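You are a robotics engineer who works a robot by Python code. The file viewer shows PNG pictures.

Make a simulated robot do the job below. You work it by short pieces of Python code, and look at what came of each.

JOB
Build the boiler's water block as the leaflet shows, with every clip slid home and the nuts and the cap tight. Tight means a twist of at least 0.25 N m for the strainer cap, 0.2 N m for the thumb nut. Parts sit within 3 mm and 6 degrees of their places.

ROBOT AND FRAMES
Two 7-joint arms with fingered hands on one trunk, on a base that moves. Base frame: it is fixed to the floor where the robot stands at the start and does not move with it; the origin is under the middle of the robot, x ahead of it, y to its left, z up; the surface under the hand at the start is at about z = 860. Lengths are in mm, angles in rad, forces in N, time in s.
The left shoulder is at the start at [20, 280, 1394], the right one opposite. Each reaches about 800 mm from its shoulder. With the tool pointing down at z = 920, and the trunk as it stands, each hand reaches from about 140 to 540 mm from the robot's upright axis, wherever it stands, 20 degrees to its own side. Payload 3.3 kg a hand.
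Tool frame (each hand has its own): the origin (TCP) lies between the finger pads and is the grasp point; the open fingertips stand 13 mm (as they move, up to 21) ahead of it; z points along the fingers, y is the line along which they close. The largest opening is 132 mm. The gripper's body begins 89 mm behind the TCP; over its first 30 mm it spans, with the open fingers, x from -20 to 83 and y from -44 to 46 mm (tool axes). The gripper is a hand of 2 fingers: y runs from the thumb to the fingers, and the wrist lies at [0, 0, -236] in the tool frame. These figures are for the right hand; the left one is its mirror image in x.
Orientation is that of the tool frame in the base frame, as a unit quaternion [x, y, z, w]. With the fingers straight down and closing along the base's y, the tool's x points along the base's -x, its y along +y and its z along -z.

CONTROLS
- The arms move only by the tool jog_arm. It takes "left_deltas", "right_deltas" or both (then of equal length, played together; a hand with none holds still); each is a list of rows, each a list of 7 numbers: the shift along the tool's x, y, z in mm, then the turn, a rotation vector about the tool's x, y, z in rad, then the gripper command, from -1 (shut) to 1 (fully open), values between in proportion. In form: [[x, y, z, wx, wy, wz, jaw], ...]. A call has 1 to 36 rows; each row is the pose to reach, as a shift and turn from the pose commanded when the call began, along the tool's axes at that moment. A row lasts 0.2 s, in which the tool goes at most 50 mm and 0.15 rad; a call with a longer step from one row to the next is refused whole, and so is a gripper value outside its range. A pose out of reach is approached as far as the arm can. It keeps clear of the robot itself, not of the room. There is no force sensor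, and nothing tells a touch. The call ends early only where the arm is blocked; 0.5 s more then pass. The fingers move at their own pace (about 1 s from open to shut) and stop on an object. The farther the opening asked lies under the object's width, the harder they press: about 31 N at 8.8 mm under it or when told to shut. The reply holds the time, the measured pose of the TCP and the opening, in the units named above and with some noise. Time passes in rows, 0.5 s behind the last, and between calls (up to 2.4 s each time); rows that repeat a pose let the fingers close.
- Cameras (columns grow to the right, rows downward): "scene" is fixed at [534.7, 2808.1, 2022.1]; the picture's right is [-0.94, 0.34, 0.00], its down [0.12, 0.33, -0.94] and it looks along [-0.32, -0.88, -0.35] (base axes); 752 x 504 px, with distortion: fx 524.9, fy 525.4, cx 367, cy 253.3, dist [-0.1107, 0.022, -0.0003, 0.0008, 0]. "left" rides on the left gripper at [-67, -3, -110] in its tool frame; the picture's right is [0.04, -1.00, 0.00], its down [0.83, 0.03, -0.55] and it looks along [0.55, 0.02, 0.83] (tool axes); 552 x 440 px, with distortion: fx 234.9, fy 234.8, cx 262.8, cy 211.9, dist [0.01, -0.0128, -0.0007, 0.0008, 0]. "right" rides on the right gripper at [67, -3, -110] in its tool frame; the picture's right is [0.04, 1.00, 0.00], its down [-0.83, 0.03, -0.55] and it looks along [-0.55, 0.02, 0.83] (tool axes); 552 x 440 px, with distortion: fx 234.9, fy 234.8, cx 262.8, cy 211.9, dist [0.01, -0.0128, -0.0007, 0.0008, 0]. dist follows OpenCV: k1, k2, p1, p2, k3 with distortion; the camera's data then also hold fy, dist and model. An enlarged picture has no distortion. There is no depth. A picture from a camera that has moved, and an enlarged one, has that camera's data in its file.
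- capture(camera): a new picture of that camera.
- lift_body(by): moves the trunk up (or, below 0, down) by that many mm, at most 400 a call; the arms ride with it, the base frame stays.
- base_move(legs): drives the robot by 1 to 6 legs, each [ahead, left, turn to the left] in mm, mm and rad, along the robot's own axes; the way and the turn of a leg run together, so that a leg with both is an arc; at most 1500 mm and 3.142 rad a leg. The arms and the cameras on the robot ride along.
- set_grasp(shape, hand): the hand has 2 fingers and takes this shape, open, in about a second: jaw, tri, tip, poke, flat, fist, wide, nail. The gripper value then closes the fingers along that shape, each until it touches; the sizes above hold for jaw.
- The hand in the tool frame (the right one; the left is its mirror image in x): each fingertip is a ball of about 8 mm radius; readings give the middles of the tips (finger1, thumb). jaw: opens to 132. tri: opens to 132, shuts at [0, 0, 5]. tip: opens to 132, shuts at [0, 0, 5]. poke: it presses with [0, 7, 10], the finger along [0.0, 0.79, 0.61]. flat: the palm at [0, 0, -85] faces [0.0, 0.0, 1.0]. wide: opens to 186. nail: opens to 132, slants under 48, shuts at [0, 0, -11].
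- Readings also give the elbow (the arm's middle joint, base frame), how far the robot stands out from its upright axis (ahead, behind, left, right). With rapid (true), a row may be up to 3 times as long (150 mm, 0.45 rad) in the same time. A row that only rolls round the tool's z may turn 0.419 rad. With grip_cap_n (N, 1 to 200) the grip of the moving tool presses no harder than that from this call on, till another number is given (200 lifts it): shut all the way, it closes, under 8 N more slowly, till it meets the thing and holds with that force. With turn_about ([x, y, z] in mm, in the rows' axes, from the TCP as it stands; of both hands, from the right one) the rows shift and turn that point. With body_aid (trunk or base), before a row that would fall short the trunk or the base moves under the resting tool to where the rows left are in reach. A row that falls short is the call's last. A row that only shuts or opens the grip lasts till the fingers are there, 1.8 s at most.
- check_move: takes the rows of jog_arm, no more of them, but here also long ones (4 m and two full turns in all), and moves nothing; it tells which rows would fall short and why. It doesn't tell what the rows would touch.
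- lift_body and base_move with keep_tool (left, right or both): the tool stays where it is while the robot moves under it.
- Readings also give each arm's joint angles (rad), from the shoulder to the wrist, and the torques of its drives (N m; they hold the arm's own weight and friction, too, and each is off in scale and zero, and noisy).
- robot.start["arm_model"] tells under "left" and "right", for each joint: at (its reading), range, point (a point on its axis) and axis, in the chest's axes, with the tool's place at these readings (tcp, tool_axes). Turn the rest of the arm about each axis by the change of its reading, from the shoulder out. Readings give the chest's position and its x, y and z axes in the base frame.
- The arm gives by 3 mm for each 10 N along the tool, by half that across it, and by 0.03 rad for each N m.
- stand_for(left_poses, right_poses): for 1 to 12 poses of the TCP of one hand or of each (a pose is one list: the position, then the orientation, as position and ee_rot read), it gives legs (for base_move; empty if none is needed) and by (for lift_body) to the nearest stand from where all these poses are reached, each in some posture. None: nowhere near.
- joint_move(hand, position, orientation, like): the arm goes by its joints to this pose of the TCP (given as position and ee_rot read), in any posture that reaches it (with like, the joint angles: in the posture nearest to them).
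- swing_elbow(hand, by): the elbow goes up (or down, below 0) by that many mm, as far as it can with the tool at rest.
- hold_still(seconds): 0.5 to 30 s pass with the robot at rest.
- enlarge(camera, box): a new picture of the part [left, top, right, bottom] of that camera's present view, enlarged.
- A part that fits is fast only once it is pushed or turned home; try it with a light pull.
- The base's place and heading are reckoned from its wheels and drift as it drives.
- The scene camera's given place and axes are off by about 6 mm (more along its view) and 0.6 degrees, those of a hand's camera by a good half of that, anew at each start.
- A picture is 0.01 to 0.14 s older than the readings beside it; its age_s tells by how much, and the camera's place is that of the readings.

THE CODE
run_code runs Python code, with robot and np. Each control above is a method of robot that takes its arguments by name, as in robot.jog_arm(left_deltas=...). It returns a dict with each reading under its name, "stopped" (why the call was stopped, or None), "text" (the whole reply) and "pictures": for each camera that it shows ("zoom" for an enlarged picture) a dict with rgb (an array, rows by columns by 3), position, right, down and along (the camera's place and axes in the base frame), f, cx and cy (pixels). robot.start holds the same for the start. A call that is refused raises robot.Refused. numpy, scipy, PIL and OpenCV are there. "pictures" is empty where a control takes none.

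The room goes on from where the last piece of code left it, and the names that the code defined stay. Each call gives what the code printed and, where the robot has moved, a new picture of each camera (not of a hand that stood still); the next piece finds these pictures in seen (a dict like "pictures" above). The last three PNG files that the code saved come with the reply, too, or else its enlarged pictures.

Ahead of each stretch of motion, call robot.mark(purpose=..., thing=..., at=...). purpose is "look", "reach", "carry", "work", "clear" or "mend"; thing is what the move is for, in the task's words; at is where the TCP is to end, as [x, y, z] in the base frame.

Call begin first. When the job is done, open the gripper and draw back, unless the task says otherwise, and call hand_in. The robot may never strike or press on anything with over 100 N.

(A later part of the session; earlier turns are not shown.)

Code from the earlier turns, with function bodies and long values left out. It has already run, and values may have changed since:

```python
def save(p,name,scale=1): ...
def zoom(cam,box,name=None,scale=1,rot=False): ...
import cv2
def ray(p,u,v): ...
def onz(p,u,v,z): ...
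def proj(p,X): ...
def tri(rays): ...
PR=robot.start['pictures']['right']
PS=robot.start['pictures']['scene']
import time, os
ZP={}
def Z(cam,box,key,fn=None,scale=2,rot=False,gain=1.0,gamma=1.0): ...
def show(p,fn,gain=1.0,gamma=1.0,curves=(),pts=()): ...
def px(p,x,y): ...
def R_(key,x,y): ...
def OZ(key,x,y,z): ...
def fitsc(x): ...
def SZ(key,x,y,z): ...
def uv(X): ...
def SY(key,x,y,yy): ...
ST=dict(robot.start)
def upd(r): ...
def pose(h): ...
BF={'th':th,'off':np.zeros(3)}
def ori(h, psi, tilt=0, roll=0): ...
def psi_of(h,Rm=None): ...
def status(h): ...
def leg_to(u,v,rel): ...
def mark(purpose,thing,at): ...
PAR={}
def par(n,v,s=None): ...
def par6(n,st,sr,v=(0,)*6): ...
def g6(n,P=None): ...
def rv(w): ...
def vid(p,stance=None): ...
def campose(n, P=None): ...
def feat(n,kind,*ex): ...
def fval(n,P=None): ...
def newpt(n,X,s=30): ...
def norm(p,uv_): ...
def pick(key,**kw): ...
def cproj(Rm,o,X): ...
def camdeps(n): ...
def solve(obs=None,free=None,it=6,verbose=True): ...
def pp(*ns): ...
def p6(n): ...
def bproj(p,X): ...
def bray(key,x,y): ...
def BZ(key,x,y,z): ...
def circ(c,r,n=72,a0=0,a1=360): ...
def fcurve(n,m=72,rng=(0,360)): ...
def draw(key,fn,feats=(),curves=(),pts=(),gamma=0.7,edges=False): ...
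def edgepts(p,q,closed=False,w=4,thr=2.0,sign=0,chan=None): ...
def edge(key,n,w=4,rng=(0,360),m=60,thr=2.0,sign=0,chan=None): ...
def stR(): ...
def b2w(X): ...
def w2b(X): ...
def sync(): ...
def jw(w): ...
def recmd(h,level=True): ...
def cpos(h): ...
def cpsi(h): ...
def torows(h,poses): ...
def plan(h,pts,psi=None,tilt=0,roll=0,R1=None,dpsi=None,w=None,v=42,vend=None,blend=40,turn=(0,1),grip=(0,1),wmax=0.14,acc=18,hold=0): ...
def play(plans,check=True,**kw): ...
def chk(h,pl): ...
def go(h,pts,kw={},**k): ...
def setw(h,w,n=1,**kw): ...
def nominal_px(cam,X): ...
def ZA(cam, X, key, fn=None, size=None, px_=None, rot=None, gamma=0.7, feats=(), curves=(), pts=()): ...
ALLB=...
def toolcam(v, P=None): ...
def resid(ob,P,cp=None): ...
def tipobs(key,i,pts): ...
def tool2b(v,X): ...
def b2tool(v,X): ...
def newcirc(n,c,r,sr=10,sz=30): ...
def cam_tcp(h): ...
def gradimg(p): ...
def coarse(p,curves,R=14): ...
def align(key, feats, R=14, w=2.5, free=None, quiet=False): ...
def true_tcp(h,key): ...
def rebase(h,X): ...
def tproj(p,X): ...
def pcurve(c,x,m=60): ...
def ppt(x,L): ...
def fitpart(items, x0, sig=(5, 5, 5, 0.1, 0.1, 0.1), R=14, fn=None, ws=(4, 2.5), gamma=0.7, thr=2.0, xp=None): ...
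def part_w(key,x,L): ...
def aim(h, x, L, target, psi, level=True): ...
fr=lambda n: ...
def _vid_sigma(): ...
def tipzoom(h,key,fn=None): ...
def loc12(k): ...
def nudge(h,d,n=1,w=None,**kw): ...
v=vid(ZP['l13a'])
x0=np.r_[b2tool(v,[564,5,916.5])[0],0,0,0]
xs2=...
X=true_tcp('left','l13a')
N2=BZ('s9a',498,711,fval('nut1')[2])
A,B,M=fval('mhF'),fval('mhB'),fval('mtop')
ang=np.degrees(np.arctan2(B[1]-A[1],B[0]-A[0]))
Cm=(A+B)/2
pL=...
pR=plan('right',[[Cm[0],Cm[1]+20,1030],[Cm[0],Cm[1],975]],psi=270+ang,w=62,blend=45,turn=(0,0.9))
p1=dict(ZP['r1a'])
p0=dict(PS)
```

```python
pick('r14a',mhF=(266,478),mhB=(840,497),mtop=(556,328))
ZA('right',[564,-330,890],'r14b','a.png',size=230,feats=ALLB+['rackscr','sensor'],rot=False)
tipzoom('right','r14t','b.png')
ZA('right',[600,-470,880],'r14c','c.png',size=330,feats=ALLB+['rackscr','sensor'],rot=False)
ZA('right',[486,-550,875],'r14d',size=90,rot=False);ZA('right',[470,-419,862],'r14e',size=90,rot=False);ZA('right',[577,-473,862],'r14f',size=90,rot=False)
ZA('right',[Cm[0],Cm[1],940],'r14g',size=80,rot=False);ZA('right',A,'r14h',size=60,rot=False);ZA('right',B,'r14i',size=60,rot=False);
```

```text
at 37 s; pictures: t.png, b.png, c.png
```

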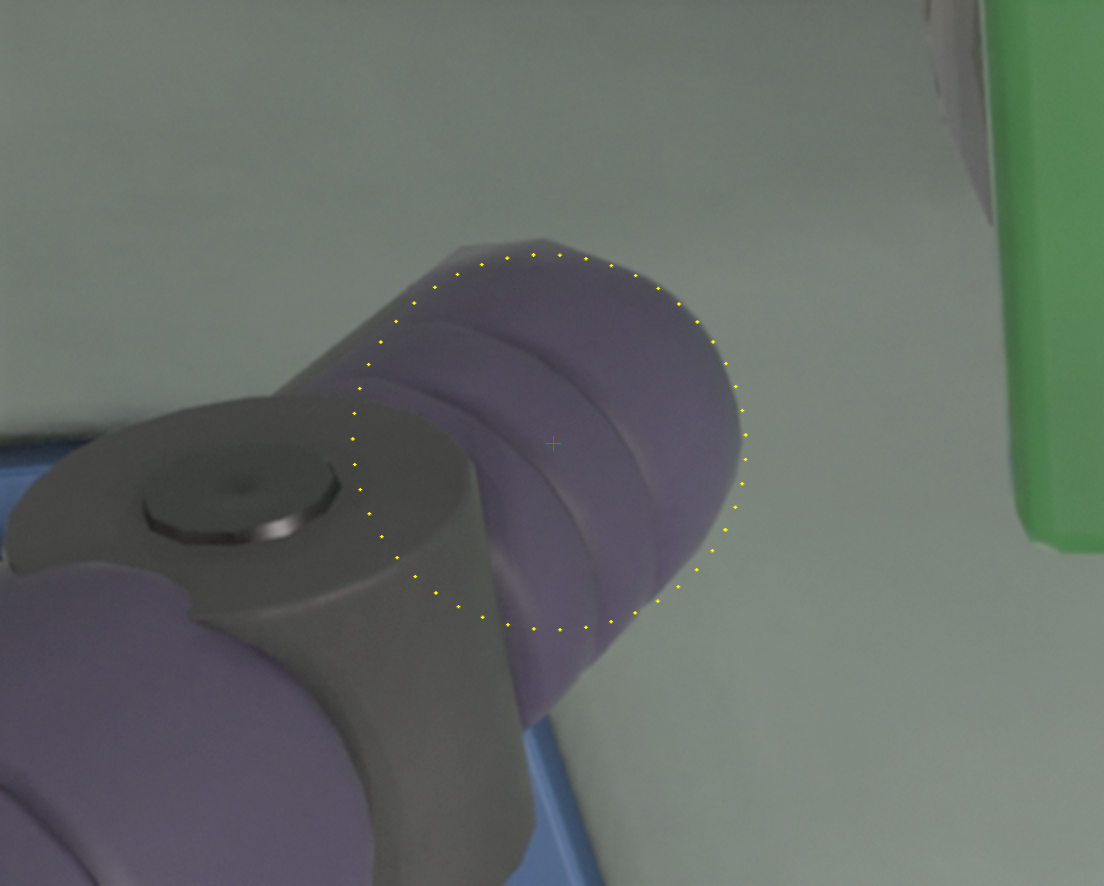

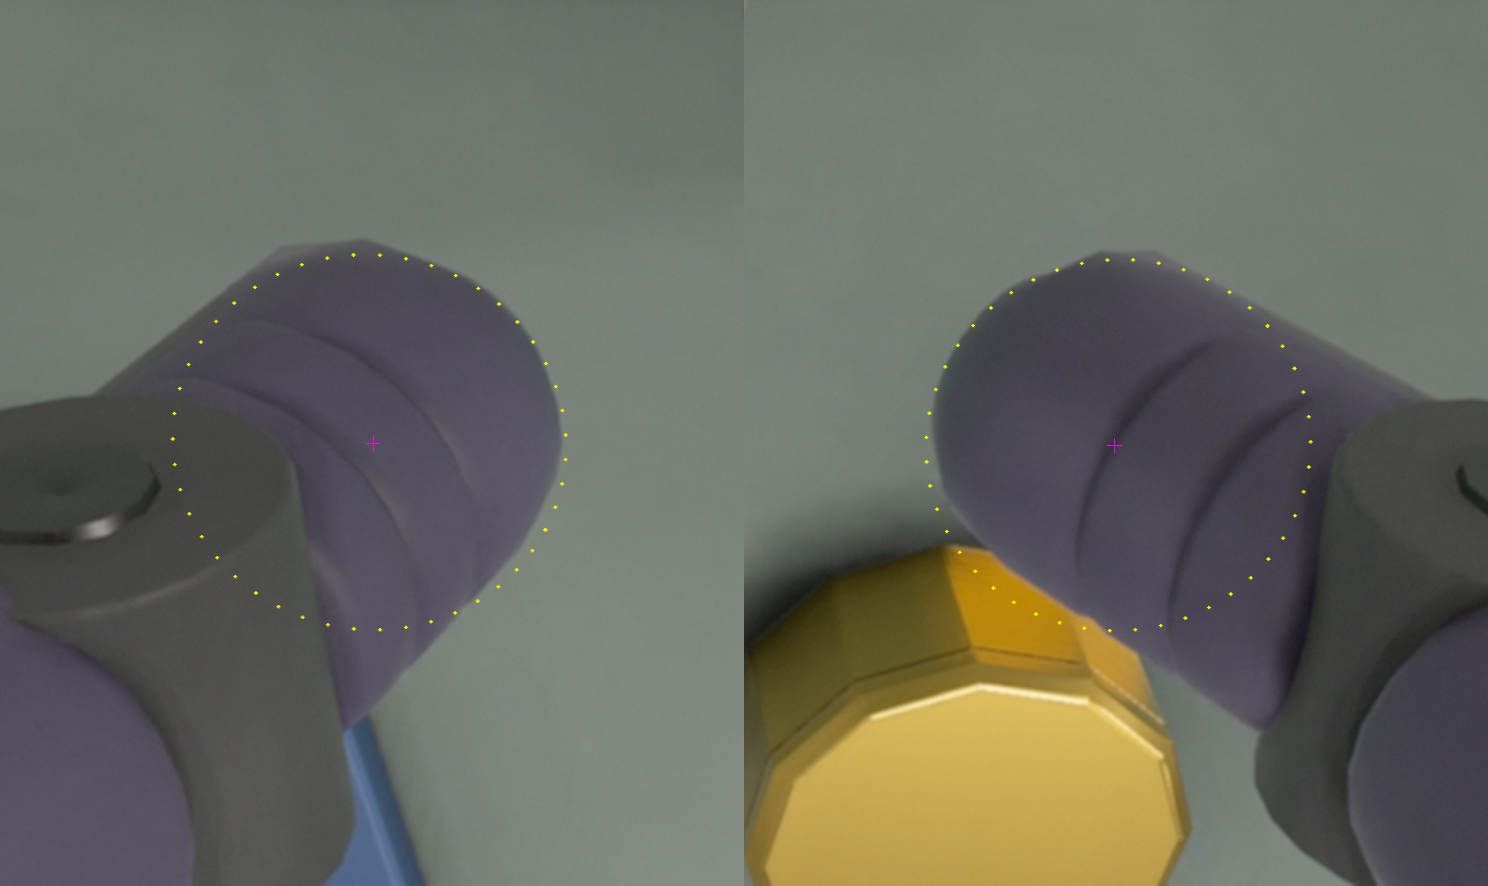

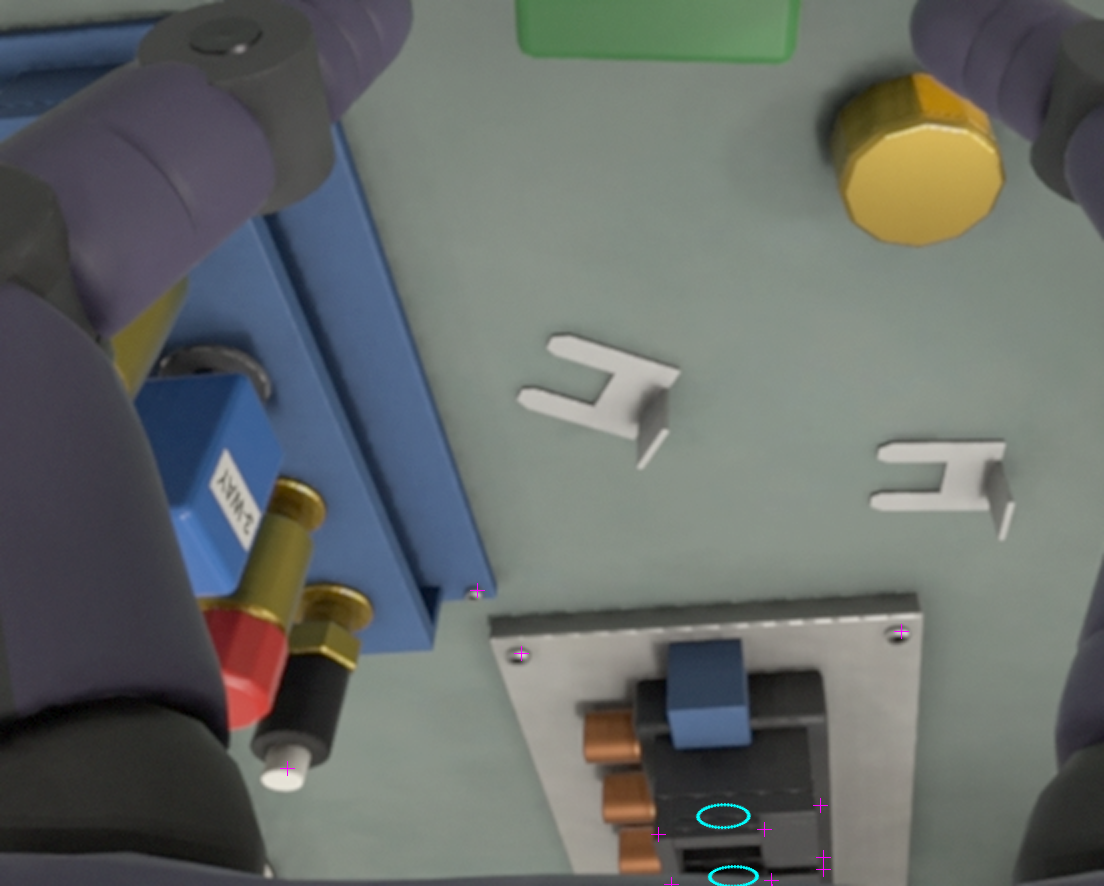

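```python
tipobs('r14t1',1,[(x+180,y) for x,y in[(400,253),(470,282),(520,325),(552,380),(562,440),(540,520)]])
tipobs('r14t0',0,[(x-744+180,y) for x,y in[(1070,264),(1010,290),(965,333),(938,390),(933,440),(945,495)]])
pick('r14c',scrBR=(518,658),scrFR=(898,636),rackscr=(474,595),sensor=(283,778),cBR=(490,637),cFR=(923,612))
solve(verbose=False)
par('mhR',3.8,2);par('mtR',8,3)
feat('mhFc','circ','mhF_u','mhF_v','mhF_z','mhR');feat('mhBc','circ','mhB_u','mhB_v','mhB_z','mhR');feat('mtc','circ','mtop_u','mtop_v','mtop_z','mtR')
edge('r14h','mhFc',w=5);edge('r14i','mhBc',w=5);edge('r14g','mtc',w=7)
for n in('mhFc','mhBc','mtc'): edge('r1c',n,w=3)
for n in('mhFc','mhBc'): edge('r2a',n,w=2.5)
solve();p6('camright');p6('camleft');p6('st1')
A,B,M=fval('mhF'),fval('mhB'),fval('mtop');print(A,B,M,np.linalg.norm(B-A),(A+B)/2);pp('mhR','mtR','sd','hoZ','tipR','studZ')
true_tcp('right','r14g')
draw('r14g','a.png',feats=['mtc']);draw('r14h','b.png',feats=['mhFc'])
print('box',[BZ('r14a',*a,M[2]-0.8) for a in[(437,221),(683,227),(696,467),(412,460)]])
print('flange',[np.linalg.norm(BZ('r14a',*a,A[2])[:2]-(A+B)[:2]/2) for a in[(385,500),(720,510),(450,630)]])
print('ear',[BZ('r14a',*a,A[2]) for a in[(228,424),(205,533),(884,446),(902,558)]])
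print('body',[[np.linalg.norm(BZ('r14a',*a,z)[:2]-(A+B)[:2]/2) for z in(915,920,925)] for a in[(392,410),(714,410),(555,573)]])
```

```text
obs 247 median rms 0.61 worst [('r14h', 'mhFc', 2.2), ('l1a', 'pcB', 2.0), ('r1c', 'mtc', 1.9), ('l9d', 'scrFL', 1.8), ('r1b', 'rR1', 1.6)]
camright [ 2.36 -0.05  2.09] mrad [-7.79 -0.97  4.04] +- [0.39 0.41 0.73 1.48 1.38 1.33]
camleft [ 3.25 -3.29 -3.99] mrad [ 3.    1.56 -1.28] +- [0.26 0.26 0.64 1.12 1.11 1.08]
st1 [-0.6  -0.88 -0.  ] mrad [  0.17   0.89 -10.91] +- [0.37 0.31 0.01 0.76 0.85 0.99]
[ 480.38 -654.78  865.59] [ 610.74 -671.79  865.11] [ 545.51 -663.18  947.95] 131.46511884780048 [ 545.56 -663.29  865.35]
mhR=3.78(0.02)  mtR=7.52(0.03)  sd=65.97(0.07)  hoZ=917.34(0.59)  tipR=8.47(0.08)  studZ=937.17(0.60)
right true tcp [ 544.71 -663.75  976.77]  -cmd [-0.29  0.81  1.89]  reading-true [ 0.27 -1.21 -0.16] rot-cmd mrad [ 0.05  5.01 -5.02]
box [array([ 527.82, -641.09,  947.15]), array([ 569.17, -646.41,  947.15]), array([ 563.59, -686.97,  947.15]), array([ 522.58, -681.95,  947.15])]
flange [np.float64(37.73920269345741), np.float64(38.494036003105585), np.float64(37.1251442796611)]
ear [array([ 470.76, -641.19,  865.59]), array([ 467.73, -666.2 ,  865.59]), array([ 624.04, -661.5 ,  865.59]), array([ 620.47, -686.31,  865.59])]
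body [[np.float64(29.84445274448823), np.float64(29.153845699735655), np.float64(28.59915546315613)], [np.float64(29.84999891941108), np.float64(29.021153699687627), np.float64(28.330720014057)], [np.float64(29.51022413609336), np.float64(30.58914947288723), np.float64(31.668254190735606)]]
at 37 s; pictures: a.png, b.png
```

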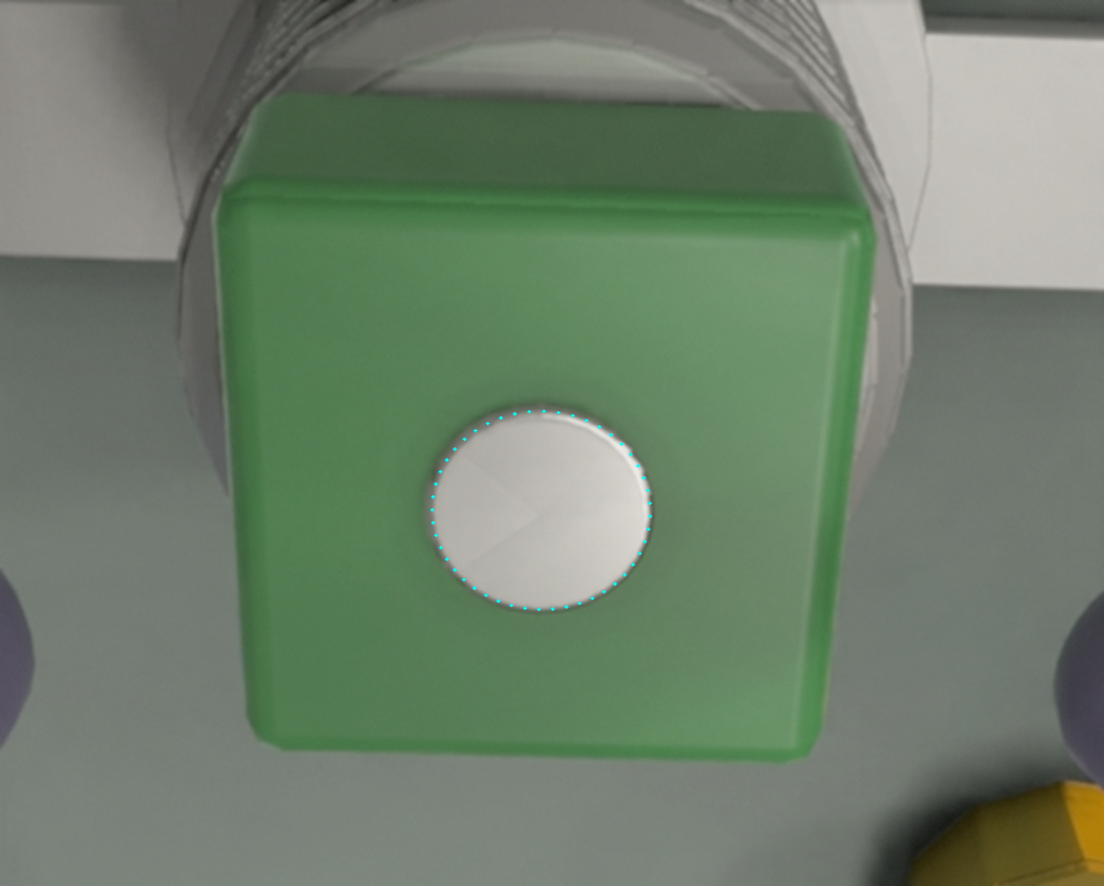

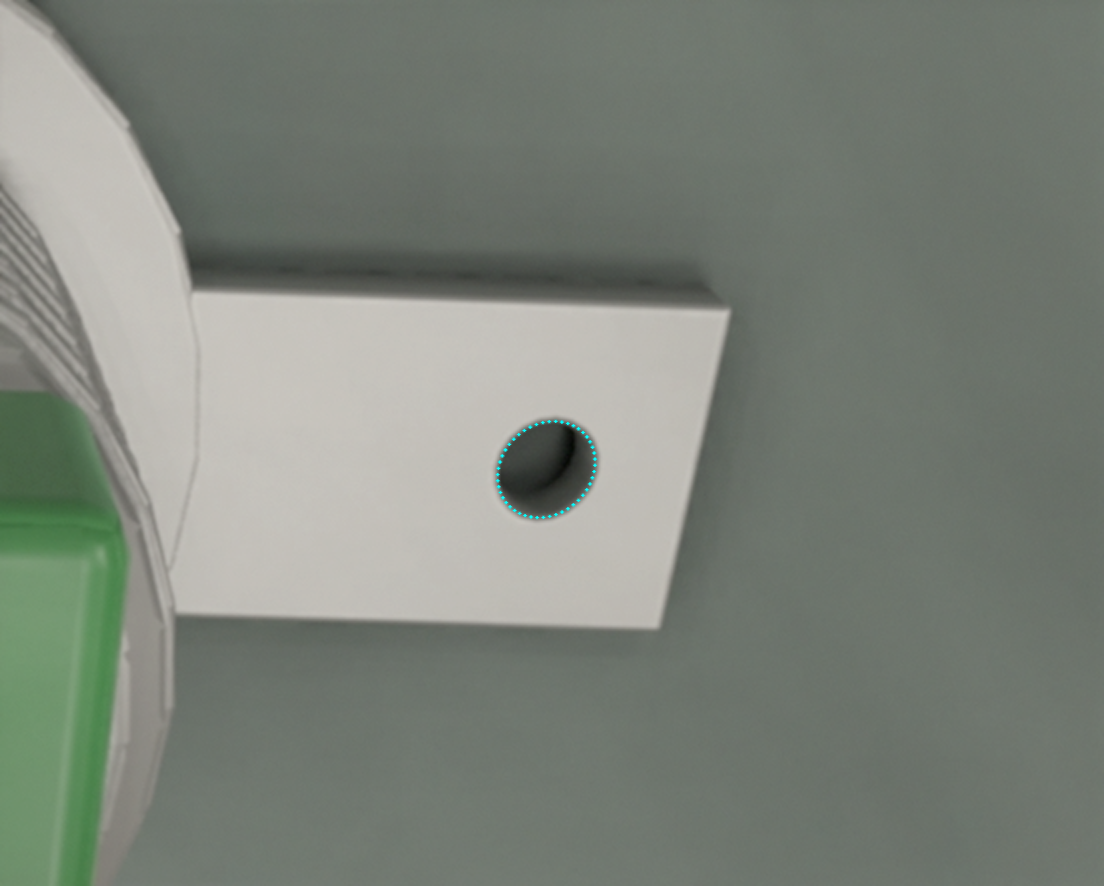

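```python
def toolR(key): v=vid(ZP[key]);return campose(v)[0]@toolcam(v)[0].T
X=true_tcp('right','r14g');rebase('right',X);Cm=(A+B+2*M)/4
G=np.array([Cm[0],Cm[1],937.5])-toolR('r14g')@[0,-0.3,5];print(G)
mark('reach','pump head',G)
pl=plan('right',[G],psi=262.8,w=52,v=12,acc=6);pl+=[(pl[-1][0],pl[-1][1],jw(47)),(pl[-1][0],pl[-1][1],-1)]
play({'right':pl},grip_cap_n=25)
MH=M[2]-(A[2]+B[2])/2
def motor_items(k):
    return [(k+'g',('c',MH,PAR['mtR'],(0,360))),(k+'h',('c',(0,66,0),3.9,(0,360))),(k+'i',('c',(0,-66,0),3.9,(0,360))),
            (k+'h',('l',(12.6,45,0),(12.6,77,0))),(k+'h',('l',(-12.6,45,0),(-12.6,77,0))),(k+'i',('l',(12.6,-45,0),(12.6,-77,0))),(k+'i',('l',(-12.6,-45,0),(-12.6,-77,0)))]
def motor_zoom(k,x):
    ZA('right',tool2b(vid(nominal_px('right',None)),ppt(x,[0,0,MH]))[0],k+'g',size=60,rot=False);v=vid(ZP[k+'g'])
    ZA('right',tool2b(v,ppt(x,[0,62,0]))[0],k+'h',size=60,rot=False);ZA('right',tool2b(v,ppt(x,[0,-62,0]))[0],k+'i',size=60,rot=False)
xm=np.array([0,0,77.,0,0,0]);motor_zoom('r15',xm)
xm=fitpart(motor_items('r15'),xm,R=14,fn={'r15g':'a.png','r15h':'b.png','r15i':'c.png'})
```

```text
right true tcp [ 544.71 -663.75  976.77]  -cmd [-0.29  0.81  1.89]  reading-true [ 0.27 -1.21 -0.16] rot-cmd mrad [ 0.05  5.01 -5.02]
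[ 545.27 -663.19  942.5 ]
right uvz [ 545.1  -664.39  939.91] psi 262.63 lean(mrad) [-5.85  2.4 ] w 39.1 tips [[0.4, 27.4, 4.9], [0.0, -26.0, 4.5]]
   q [-0.939, 2.391, 0.14, 1.477, -0.623, 0.518, -0.995] tau [11.84, 5.56, 1.57, -3.25, -0.28, 0.09, -0.02] elbow [ 379. -587. 1366.] chest z 1263.9 t 39.9
   meas-cmd [-0.17 -1.2  -2.59] rot mrad [ 2.39  5.86 -2.98] rows 7
part in tool [ 0.38 -0.54 76.93] deg [ 0.32  0.13 -0.2 ] med res 0.31 [54, 60, 60, 20, 20, 20, 3]
at 40 s; pictures: scene, right, a.png, b.png, c.png
```

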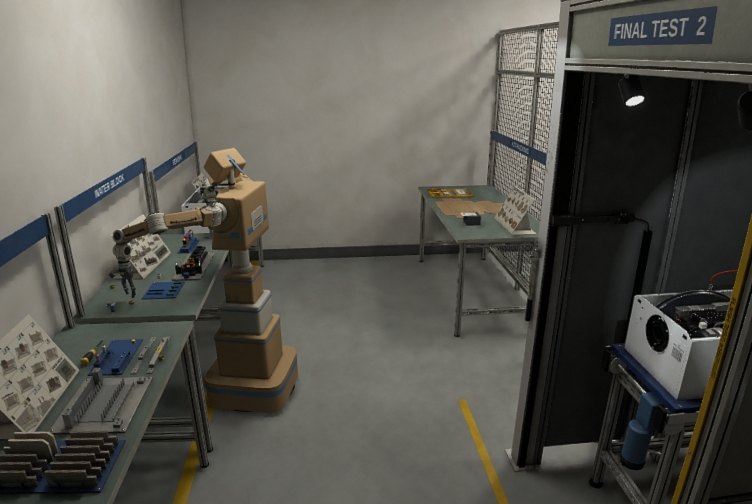

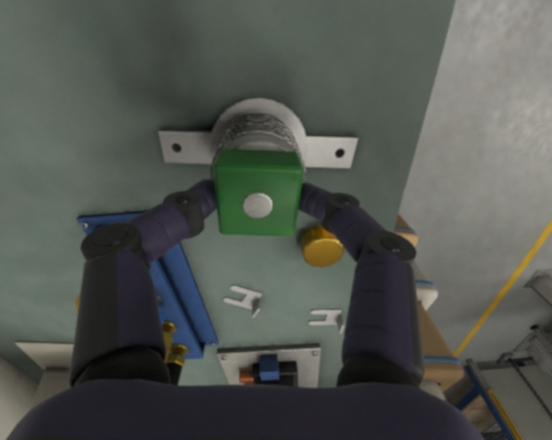

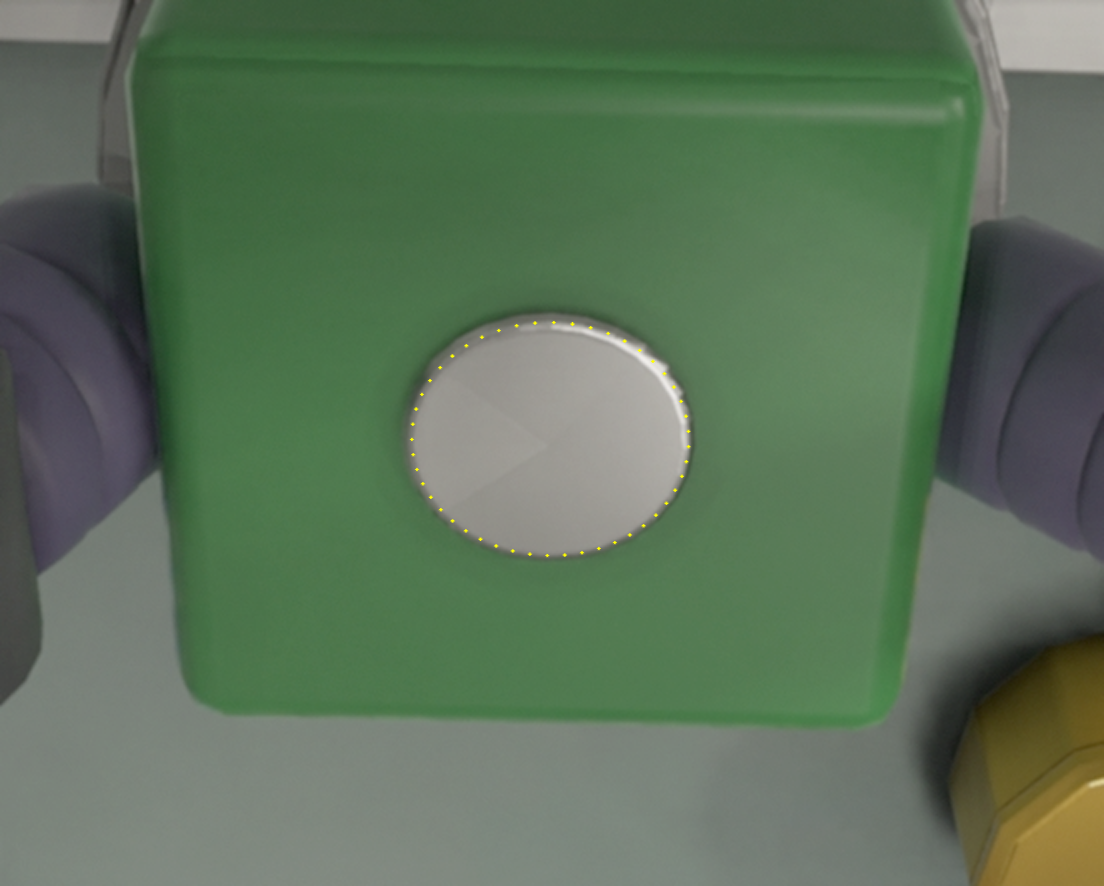

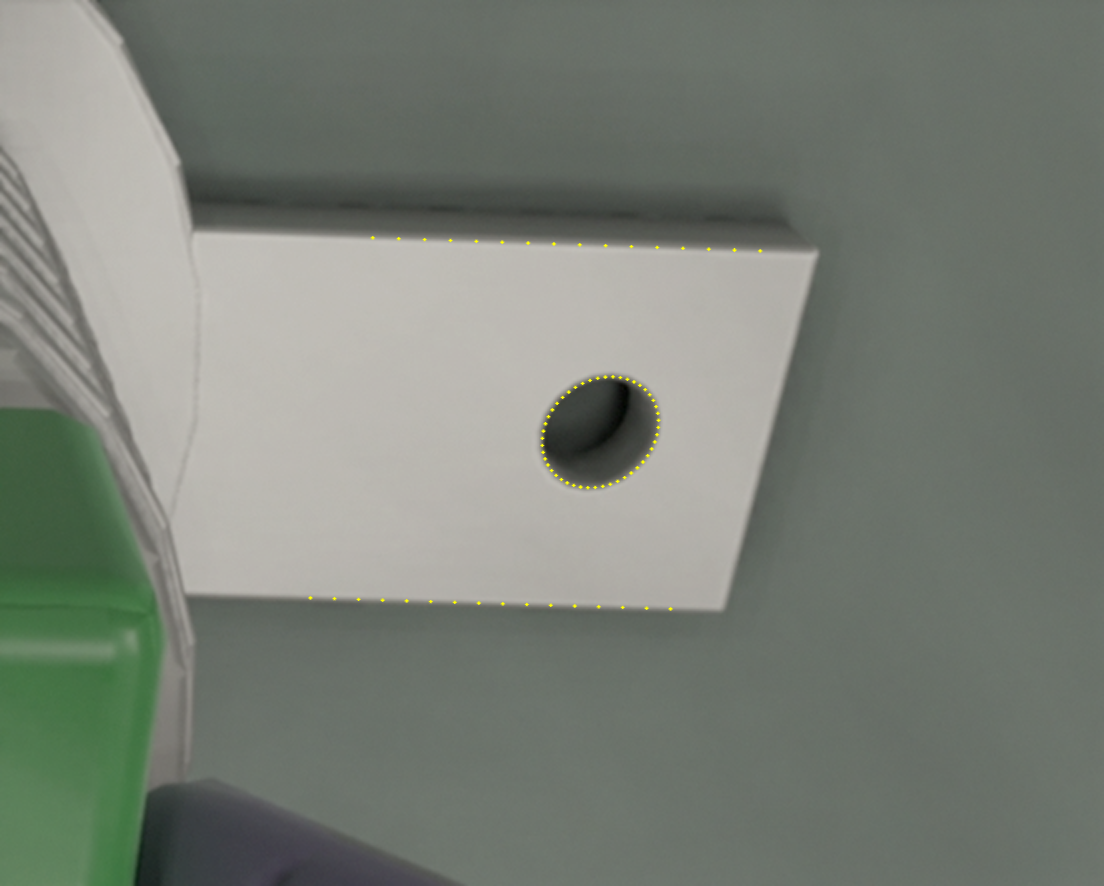

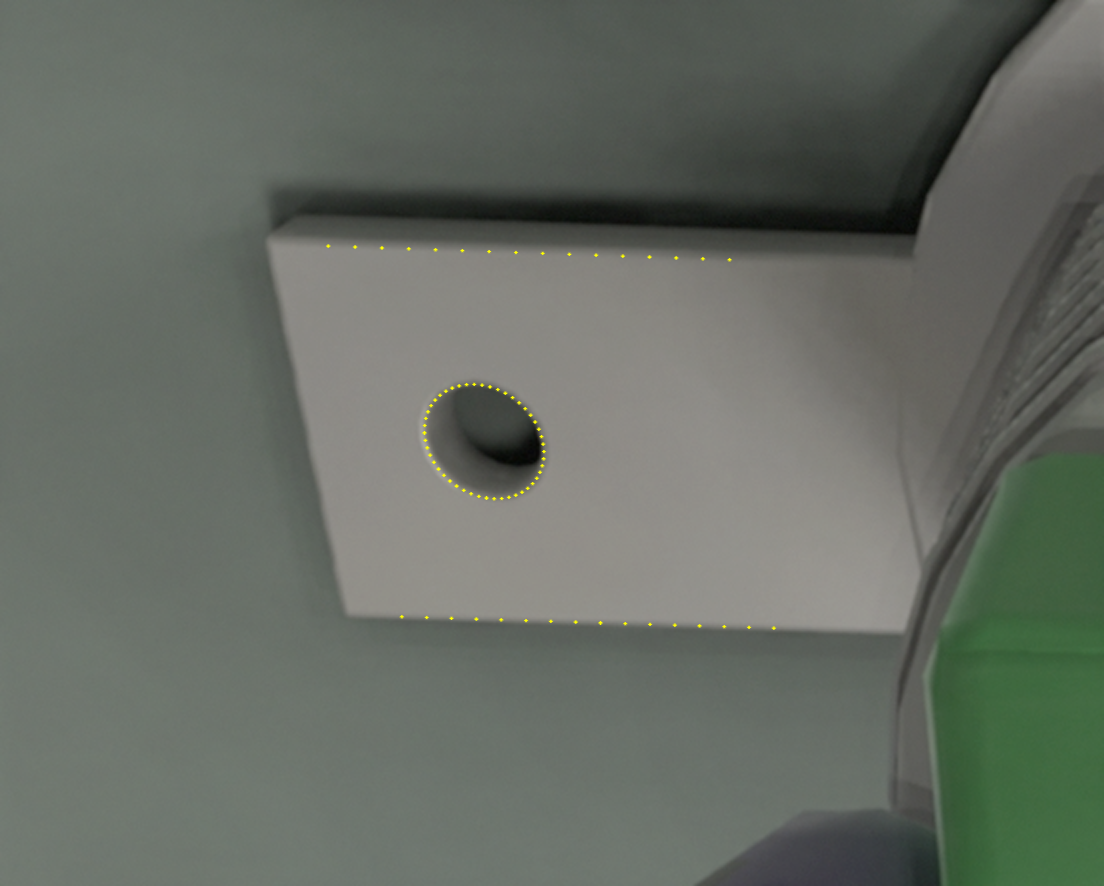

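```python
c=cpos('right');P1,R1=aim('right',xm,[0,0,-6],[564,5,944],270.2,level=False);print(P1)
pl=plan('right',[[c[0],c[1],1050],[P1[0],P1[1],1055],P1],R1=R1,v=40,acc=11,blend=50,turn=(0.15,0.8));print(len(pl))
r=chk('right',pl)
if 'every row' in r['text']:
    mark('carry','pump head',P1);play({'right':pl})
    motor_zoom('r16',xm)
    xm=fitpart(motor_items('r16'),xm,R=14,fn={'r16h':'a.png','r16i':'b.png'})
    ZA('right',[564,-40,920],'r16a','c.png',size=300,feats=ALLB,rot=False)
```

```text
[ 563.5     5.38 1026.93]
23
right hand would fall short: row 12, 13, 14, 15, 16, 17, 18, 19, 20, 21, 22, 23 (row 12: joint 1, 2, 5 at its end (1 is at the shoulder); short by 22.0 mm and 0.017 rad; no clear posture reaches the last pose from here; it does with the base 0.0 mm ahead and 100.0 to the left and the trunk moved by -150.0; it does with the tool turned by [0.506, -0.14, 0.0] rad about the base axes; with body_aid the robot looks for a place from which the rows are in reach)
right fingertips at the last pose, as now bent (base frame): [[521.0, -136.0, 1021.0], [573.0, -150.0, 1022.0]]
at 40 s; pictures: scene
```

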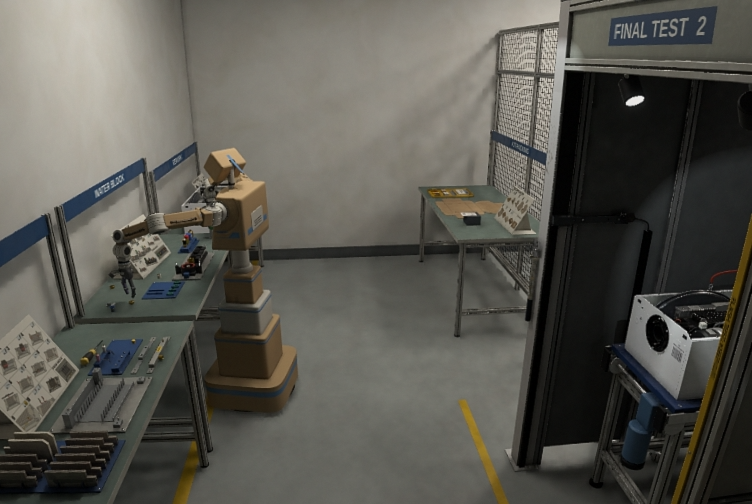

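```python
src6=r'''
AM=robot.start['arm_model']
def fk(h,q):
    m=AM[h];Rm=np.eye(3);t=np.zeros(3);pts=[];axs=[]
    for i in range(7):
        a=np.array(m['axis'][i]);a=a/np.linalg.norm(a);p=np.array(m['point'][i])
        pw=Rm@p+t;aw=Rm@a;pts.append(pw);axs.append(aw)
        Ri=rv(aw*(q[i]-m['at'][i]));Rm=Ri@Rm;t=Ri@(t-pw)+pw
    return Rm@np.array(m['tcp'])+t,Rm@np.array(m['tool_axes']).T,np.array(pts),np.array(axs)
def ik(h,p,Rm,q0,it=60,margin=0.03,center=0.05):
    rg=np.array(AM[h]['range']);lo,hi=rg[:,0]+margin,rg[:,1]-margin;q=np.clip(np.array(q0,float),lo,hi);mid=rg.mean(1);half=(rg[:,1]-rg[:,0])/2
    for k in range(it):
        x,Rx,P,A_=fk(h,q);e=np.r_[p-x,cv2.Rodrigues(Rm@Rx.T)[0].ravel()*300]
        J=np.vstack([np.cross(A_,x-P).T,A_.T*300]);act=np.ones(7)
        for _ in range(3):
            Ja=J*act;Ji=Ja.T@np.linalg.inv(Ja@Ja.T+25*np.eye(6));dq=Ji@(e*min(1,60/np.linalg.norm(e+1e-9)))
            z=(q-mid)/half;dq+=(np.eye(7)-Ji@Ja)@(-center*z**5*act)*(k<it-8)
            bad=((q+dq<lo)|(q+dq>hi))&(act>0)&((q<=lo+1e-6)|(q>=hi-1e-6))
            if not bad.any(): break
            act[bad]=0
        q=np.clip(q+dq,lo,hi)
    x,Rx,P,A_=fk(h,q);err=np.linalg.norm(p-x)+300*np.linalg.norm(cv2.Rodrigues(Rm@Rx.T)[0])
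    return q,err,P[3],float(np.min(np.minimum(q-rg[:,0],rg[:,1]-q)))
def chest_target(h,X,psi,stand,tilt=0):
    u,v,rel,zc=stand;Rc=rv([0,0,np.radians(rel)])
    Rb=rv([0,0,-BF['th']])@ori(h,psi,tilt).as_matrix()
    return Rc.T@(np.array(X,float)-[u,v,zc])-[4,-5,0],Rc.T@Rb
def stand_now():
    x,y,hd=ST['robot x, y, heading'];p=w2b([x,y,0]);return (p[0],p[1],np.degrees(hd-BF['th']),ST['chest position'][2])
SEED={'left':[[1.8,0.5,-2.1,2.0,-1.1,0,-1],[1.0,0.5,-1.5,1.5,-1.0,0,0]],'right':[[1.8,0.5,2.1,2.0,1.1,0,1],[-0.8,2.3,0.3,1.8,-0.8,0.5,0]]}
def reach(h,X,psi,stand,tilt=0,seeds=None):
    p,Rm=chest_target(h,X,psi,stand,tilt);out=[]
    for s in seeds or SEED[h]:
        best=None
        for j7 in(-1.5,1.5):
            s=list(s);s[6]=j7;r=ik(h,p,Rm,s,it=45)
            if best is None or r[1]<best[1]: best=r
            if r[1]<1: break
        out.append(best)
    return out
'''
exec(src6)
for h in('left','right'):
    x,Rx,P,A_=fk(h,ST[h+'_joint angles']);Rc=np.array(ST['chest axes']);print(Rc@x+ST['chest position'],Rc.T@x+ST['chest position'],ST[h+'_position'])
print(stand_now())
print(chest_target('right',cpos('right'),cpsi('right'),stand_now())[0],fk('right',ST['right_joint angles'])[0])
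t0=time.time()
for stand in[(272,-70,-12,1264),(272,-70,10,1264),(272,0,0,1264),(272,60,0,1264),(272,60,0,1340),(272,130,0,1264),(272,130,0,1340),(272,60,15,1264),(272,0,20,1264),(230,100,0,1300)]:
    print(stand,[[ (round(r[1]),round(r[3],2)) for r in reach('right',[564,5,z],270,stand)] for z in(1000,1050)])
print(time.time()-t0)
```

```text
[356.33 521.39 924.31] [852.37 145.49 916.54] [855.1, 143.0, 915.5]
[ 834.26 -417.99  958.7 ] [ 344.74 -778.38  943.93] [345.6, -781.8, 940.0]
(np.float64(269.8002957545303), np.float64(-77.54828156209282), np.float64(-11.846073948833318), 1263.9)
[ 385.82 -511.62 -321.4 ] [ 387.5  -513.46 -314.11]
(272, -70, -12, 1264) [[(464, 0.03), (375, 0.03)], [(466, 0.03), (364, 0.03)]]
(272, -70, 10, 1264) [[(268, 0.03), (260, 0.03)], [(270, 0.03), (249, 0.03)]]
(272, 0, 0, 1264) [[(308, 0.03), (241, 0.03)], [(258, 0.03), (230, 0.03)]]
(272, 60, 0, 1264) [[(265, 0.03), (179, 0.03)], [(253, 0.03), (168, 0.03)]]
(272, 60, 0, 1340) [[(262, 0.03), (209, 0.03)], [(266, 0.03), (188, 0.03)]]
(272, 130, 0, 1264) [[(195, 0.03), (109, 0.03)], [(195, 0.03), (97, 0.03)]]
(272, 130, 0, 1340) [[(194, 0.03), (141, 0.03)], [(195, 0.03), (118, 0.03)]]
(272, 60, 15, 1264) [[(191, 0.03), (103, 0.03)], [(193, 0.03), (91, 0.03)]]
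(272, 0, 20, 1264) [[(226, 0.03), (137, 0.03)], [(227, 0.03), (126, 0.03)]]
(230, 100, 0, 1300) [[(171, 0.03), (158, 0.03)], [(177, 0.03), (142, 0.03)]]
3.7893848419189453
at 40 s; pictures: none, as the robot has not moved
```

```python
rng_=np.random.default_rng(0)
def allik(h,X,psi,stand,n=30,tilt=0):
    p,Rm=chest_target(h,X,psi,stand,tilt);rg=np.array(AM[h]['range']);S=[]
    for i in range(n):
        r=ik(h,p,Rm,rng_.uniform(rg[:,0],rg[:,1]),it=50);S.append(r)
    S.sort(key=lambda r:r[1]);out=[]
    for r in S:
        if r[1]<max(2,S[0][1]+5) and all(np.linalg.norm(r[0][:6]-o[0][:6])>0.8 for o in out): out.append(r)
    return out
for stand in[(272,-70,-12,1264),(272,30,-12,1114),(272,30,0,1264),(272,130,0,1264),(272,200,0,1264),(272,100,20,1264)]:
    print(stand)
    for r in allik('right',[564,5,1020],270,stand): print('   ',r[0],round(r[1]),r[2].round(),round(r[3],2))
print('left');
for r in allik('left',[564,5,1020],0,(272,-70,-12,1264)): print('   ',r[0],round(r[1]),r[2].round(),round(r[3],2))
print('right at motor');
for r in allik('right',[545,-663,1000],263,(272,-70,-12,1264)): print('   ',r[0],round(r[1]),r[2].round(),round(r[3],2))
```

```text
(272, -70, -12, 1264)
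    [ 1.77 -0.37 -1.53  1.4  -1.44  0.17  0.02] 82 [ 271. -145.   56.] 0.03
(272, 30, -12, 1114)
    [ 2.7  -0.33 -2.16  1.52 -0.41  1.07  0.43] 0 [ 144. -162.  238.] 0.08
    [ 2.49 -0.3  -1.85  1.4  -1.1   0.96  0.03] 0 [ 185. -165.  212.] 0.1
(272, 30, 0, 1264)
    [ 2.01 -0.11 -1.81  1.8  -1.18  0.36  0.35] 0 [ 277. -219.  118.] 0.28
(272, 130, 0, 1264)
    [ 2.02  0.23 -1.85  2.12 -1.2   0.29  0.31] 0 [ 280. -316.  121.] 0.27
(272, 200, 0, 1264)
    [ 2.16  0.43 -2.05  2.26 -1.07  0.28  0.2 ] 0 [ 252. -375.  144.] 0.25
(272, 100, 20, 1264)
    [ 2.06  0.44 -1.84  2.47 -1.19  0.24  0.79] 0 [ 261. -377.  126.] 0.04
left
    [ 2.03  0.27 -1.82  2.24 -1.2   0.27 -0.97] 0 [277. 335. 121.] 0.26
right at motor
    [-0.86  2.31  0.33  1.42 -0.96  0.55 -1.18] 0 [ 187. -486.  115.] 0.25
    [1.9  0.12 1.94 1.34 1.24 0.41 0.01] 0 [ 289. -339.   84.] 0.22
at 40 s; pictures: none, as the robot has not moved
```

```python
def jpath(h,q0,q1,stand):
    u,v,rel,zc=stand;Rc=rv([0,0,np.radians(rel)]);out=[]
    for s in np.linspace(0,1,9):
        x,Rx,P,_=fk(h,q0+(q1-q0)*s);out.append(np.r_[Rc@x+[u,v,zc],np.degrees(np.arccos(-Rx[2,2])),np.degrees(np.arcsin(Rx[2,1])),Rc@P[3]+[u,v,zc]])
    return np.array(out)
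S2=(272,-70,12,1264)
SB=[2.0,0.4,-1.9,1.9,-1.2,0.3,0.]
for Xs in([560,-480,1070],[500,-450,1070],[620,-400,1070]):
    p,Rm=chest_target('right',Xs,275,S2);q0,e0,_,m0=ik('right',p,Rm,ST['right_joint angles'],center=0.02)
    for Xe in([540,-300,1070],[564,-100,1070]):
        p,Rm=chest_target('right',Xe,270,S2);q1,e1,_,m1=ik('right',p,Rm,SB)
        J=jpath('right',q0,q1,S2);print(Xs,Xe,q0,round(e0),q1,round(e1),round(m1,2),'max tilt',J[:,3].max().round(),'roll',np.abs(J[:,4]).max().round(),'zmin',J[:,2].min().round(),'zmax',J[:,2].max().round())
print(J.round())
def rr(h,X,psi,stand,tilt=0):
    p,Rm=chest_target(h,X,psi,stand,tilt);best=None
    for j7 in(0,-2,2):
        s=list(SB);s[6]=j7;r=ik(h,p,Rm,s,it=50)
        if best is None or r[1]<best[1]-0.5: best=r
        if r[1]<1: break
    u,v,rel,zc=stand
    return f'err {best[1]:.0f} m {best[3]:.2f} q {np.round(best[0],1).tolist()} elbow {(rv([0,0,np.radians(rel)])@best[2]+[u,v,zc]).round().tolist()}'
for st in[(272,-70,8,1264),(272,-70,12,1264),(272,-70,16,1264),(272,0,0,1264)]:
    print(st);print(' R pump',rr('right',[564,5,1050],270,st));print(' R pump',rr('right',[564,5,1000],270,st));print(' L studF',rr('left',[498,5,940],45,st));print(' L studF',rr('left',[498,5,940],-45,st))
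```

```text
code48:5: RuntimeWarning: invalid value encountered in arccos
  x,Rx,P,_=fk(h,q0+(q1-q0)*s);out.append(np.r_[Rc@x+[u,v,zc],np.degrees(np.arccos(-Rx[2,2])),np.degrees(np.arcsin(Rx[2,1])),Rc@P[3]+[u,v,zc]])
[560, -480, 1070] [540, -300, 1070] [ 0.23  2.26 -0.27  2.41 -1.06  0.44 -0.67] 0 [ 2.72  0.57 -2.54  2.48 -0.78  0.51  0.27] 42 0.03 max tilt nan roll 13.0 zmin 1037.0 zmax 1075.0
[560, -480, 1070] [564, -100, 1070] [ 0.23  2.26 -0.27  2.41 -1.06  0.44 -0.67] 0 [ 2.2   0.13 -1.81  2.07 -1.12  0.48  0.61] 0 0.35 max tilt nan roll 20.0 zmin 1037.0 zmax 1085.0
[500, -450, 1070] [540, -300, 1070] [ 0.19  2.54 -0.47  2.48 -0.7   0.52 -0.67] 53 [ 2.72  0.57 -2.54  2.48 -0.78  0.51  0.27] 42 0.03 max tilt 54.0 roll 16.0 zmin 1048.0 zmax 1076.0
[500, -450, 1070] [564, -100, 1070] [ 0.19  2.54 -0.47  2.48 -0.7   0.52 -0.67] 53 [ 2.2   0.13 -1.81  2.07 -1.12  0.48  0.61] 0 0.35 max tilt nan roll 23.0 zmin 1044.0 zmax 1083.0
[620, -400, 1070] [540, -300, 1070] [-0.28  2.31  0.27  2.3  -1.    0.46 -0.38] 0 [ 2.72  0.57 -2.54  2.48 -0.78  0.51  0.27] 42 0.03 max tilt nan roll 15.0 zmin 1057.0 zmax 1081.0
[620, -400, 1070] [564, -100, 1070] [-0.28  2.31  0.27  2.3  -1.    0.46 -0.38] 0 [ 2.2   0.13 -1.81  2.07 -1.12  0.48  0.61] 0 0.35 max tilt nan roll 27.0 zmin 1057.0 zmax 1102.0
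[[ 615. -396. 1070.   nan   -0.  468. -526. 1454.]
 [ 619. -399. 1068.   15.   -0.  422. -587. 1399.]
 [ 624. -357. 1057.   31.    8.  413. -617. 1322.]
 [ 627. -279. 1060.   45.   18.  446. -613. 1253.]
 [ 614. -190. 1079.   53.   25.  507. -577. 1215.]
 [ 579. -114. 1100.   53.   27.  573. -517. 1225.]
 [ 539.  -71. 1102.   43.   25.  617. -444. 1277.]
 [ 525.  -67. 1083.   24.   16.  622. -369. 1355.]
 [ 559.  -96. 1070.   nan    0.  581. -298. 1433.]]
(272, -70, 8, 1264)
 R pump err 0 m 0.10 q [2.1, -0.3, -1.8, 1.5, -1.1, 0.6, 0.4] elbow [540.0, -198.0, 1403.0]
 R pump err 0 m 0.08 q [2.0, -0.3, -1.9, 1.5, -1.1, 0.4, 0.4] elbow [556.0, -191.0, 1365.0]
 L studF err 0 m 0.27 q [1.8, -0.1, -1.9, 2.0, -1.1, 0.1, -0.4] elbow [532.0, 188.0, 1332.0]
 L studF err 0 m 0.26 q [1.9, -0.1, -2.0, 2.0, -1.1, 0.1, -1.9] elbow [529.0, 184.0, 1341.0]
(272, -70, 12, 1264)
 R pump err 0 m 0.17 q [2.1, -0.2, -1.8, 1.6, -1.1, 0.5, 0.5] elbow [559.0, -197.0, 1406.0]
 R pump err 0 m 0.15 q [2.0, -0.3, -1.9, 1.6, -1.1, 0.4, 0.5] elbow [575.0, -189.0, 1368.0]
 L studF err 0 m 0.22 q [1.8, -0.2, -1.9, 2.0, -1.1, 0.1, -0.4] elbow [513.0, 191.0, 1331.0]
 L studF err 0 m 0.21 q [1.9, -0.2, -2.0, 2.0, -1.1, 0.1, -2.0] elbow [510.0, 187.0, 1341.0]
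(272, -70, 16, 1264)
 R pump err 0 m 0.24 q [2.1, -0.2, -1.8, 1.7, -1.1, 0.5, 0.6] elbow [578.0, -195.0, 1409.0]
 R pump err 0 m 0.22 q [2.0, -0.2, -1.9, 1.7, -1.1, 0.4, 0.6] elbow [593.0, -185.0, 1371.0]
 L studF err 0 m 0.17 q [1.8, -0.2, -1.9, 1.9, -1.1, 0.1, -0.5] elbow [494.0, 193.0, 1330.0]
 L studF err 0 m 0.16 q [1.9, -0.2, -2.0, 1.9, -1.0, 0.1, -2.1] elbow [491.0, 188.0, 1341.0]
(272, 0, 0, 1264)
 R pump err 0 m 0.20 q [2.1, -0.2, -1.8, 1.7, -1.1, 0.5, 0.4] elbow [528.0, -192.0, 1410.0]
 R pump err 0 m 0.18 q [2.0, -0.2, -1.9, 1.7, -1.1, 0.4, 0.4] elbow [545.0, -186.0, 1371.0]
 L studF err 0 m 0.15 q [1.8, -0.3, -1.9, 1.9, -1.1, 0.1, -0.2] elbow [555.0, 184.0, 1329.0]
 L studF err 0 m 0.14 q [1.9, -0.3, -1.9, 1.9, -1.1, 0.1, -1.8] elbow [552.0, 181.0, 1337.0]
at 40 s; pictures: none, as the robot has not moved
```

```python
newpt('nut2',N2)
pick('l14a',nut2=(518,432));pick('s9a',nut2=(498,711),nut1=(265,537));pick('s0b',nut2=(532,654));pick('s13a',nut2=(78,949))
ZA('left',[600,230,872],'l14b','a.png',size=260,feats=['scrFL','trayscr'],rot=False)
ZA('left',[880,390,862],'l14c','b.png',size=130,rot=False)
ZA('left',N2,'l14d',size=60,rot=False)
solve(verbose=False);N2=fval('nut2');print(N2,fval('nut1'))
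Vx=np.array([BZ('l14a',*a,N2[2]) for a in[(502,323),(564,330),(613,366),(634,420),(628,476),(590,516),(535,535),(478,530),(429,496),(405,445),(408,390),(443,344)]])
c=Vx.mean(0);print(c,np.linalg.norm(Vx-c,axis=1),np.degrees(np.arctan2(*(Vx-c)[:,1::-1].T))%30)
true_tcp('left','l14a')
draw('l14d','c.png',gamma=1.0)
print('table z',[BZ('l14a',510,285,z) for z in(860,862,864)],BZ('l14a',520,265,859.5))
```

```text
[779.32 370.76 872.31] [958.15 160.8  870.89]
[779.36 370.62 872.31] [12.39 12.56 12.58 12.38 12.78 12.52 12.43 12.69 12.58 12.41 12.6  12.61] [19.25 19.47 19.87 19.65 19.2  19.86 19.26 19.93 19.17 18.99 19.48 19.82]
left true tcp [781.02 366.2  914.45]  -cmd [ 0.35 -0.2  -0.59]  reading-true [ 0.87 -1.71  0.96] rot-cmd mrad [ 1.58  2.74 -3.57]
table z [array([787.39, 379.61, 860.  ]), array([787.98, 380.01, 862.  ]), array([788.57, 380.4 , 864.  ])] [789.67 380.18 859.5 ]
at 40 s; pictures: a.png, b.png, c.png
```

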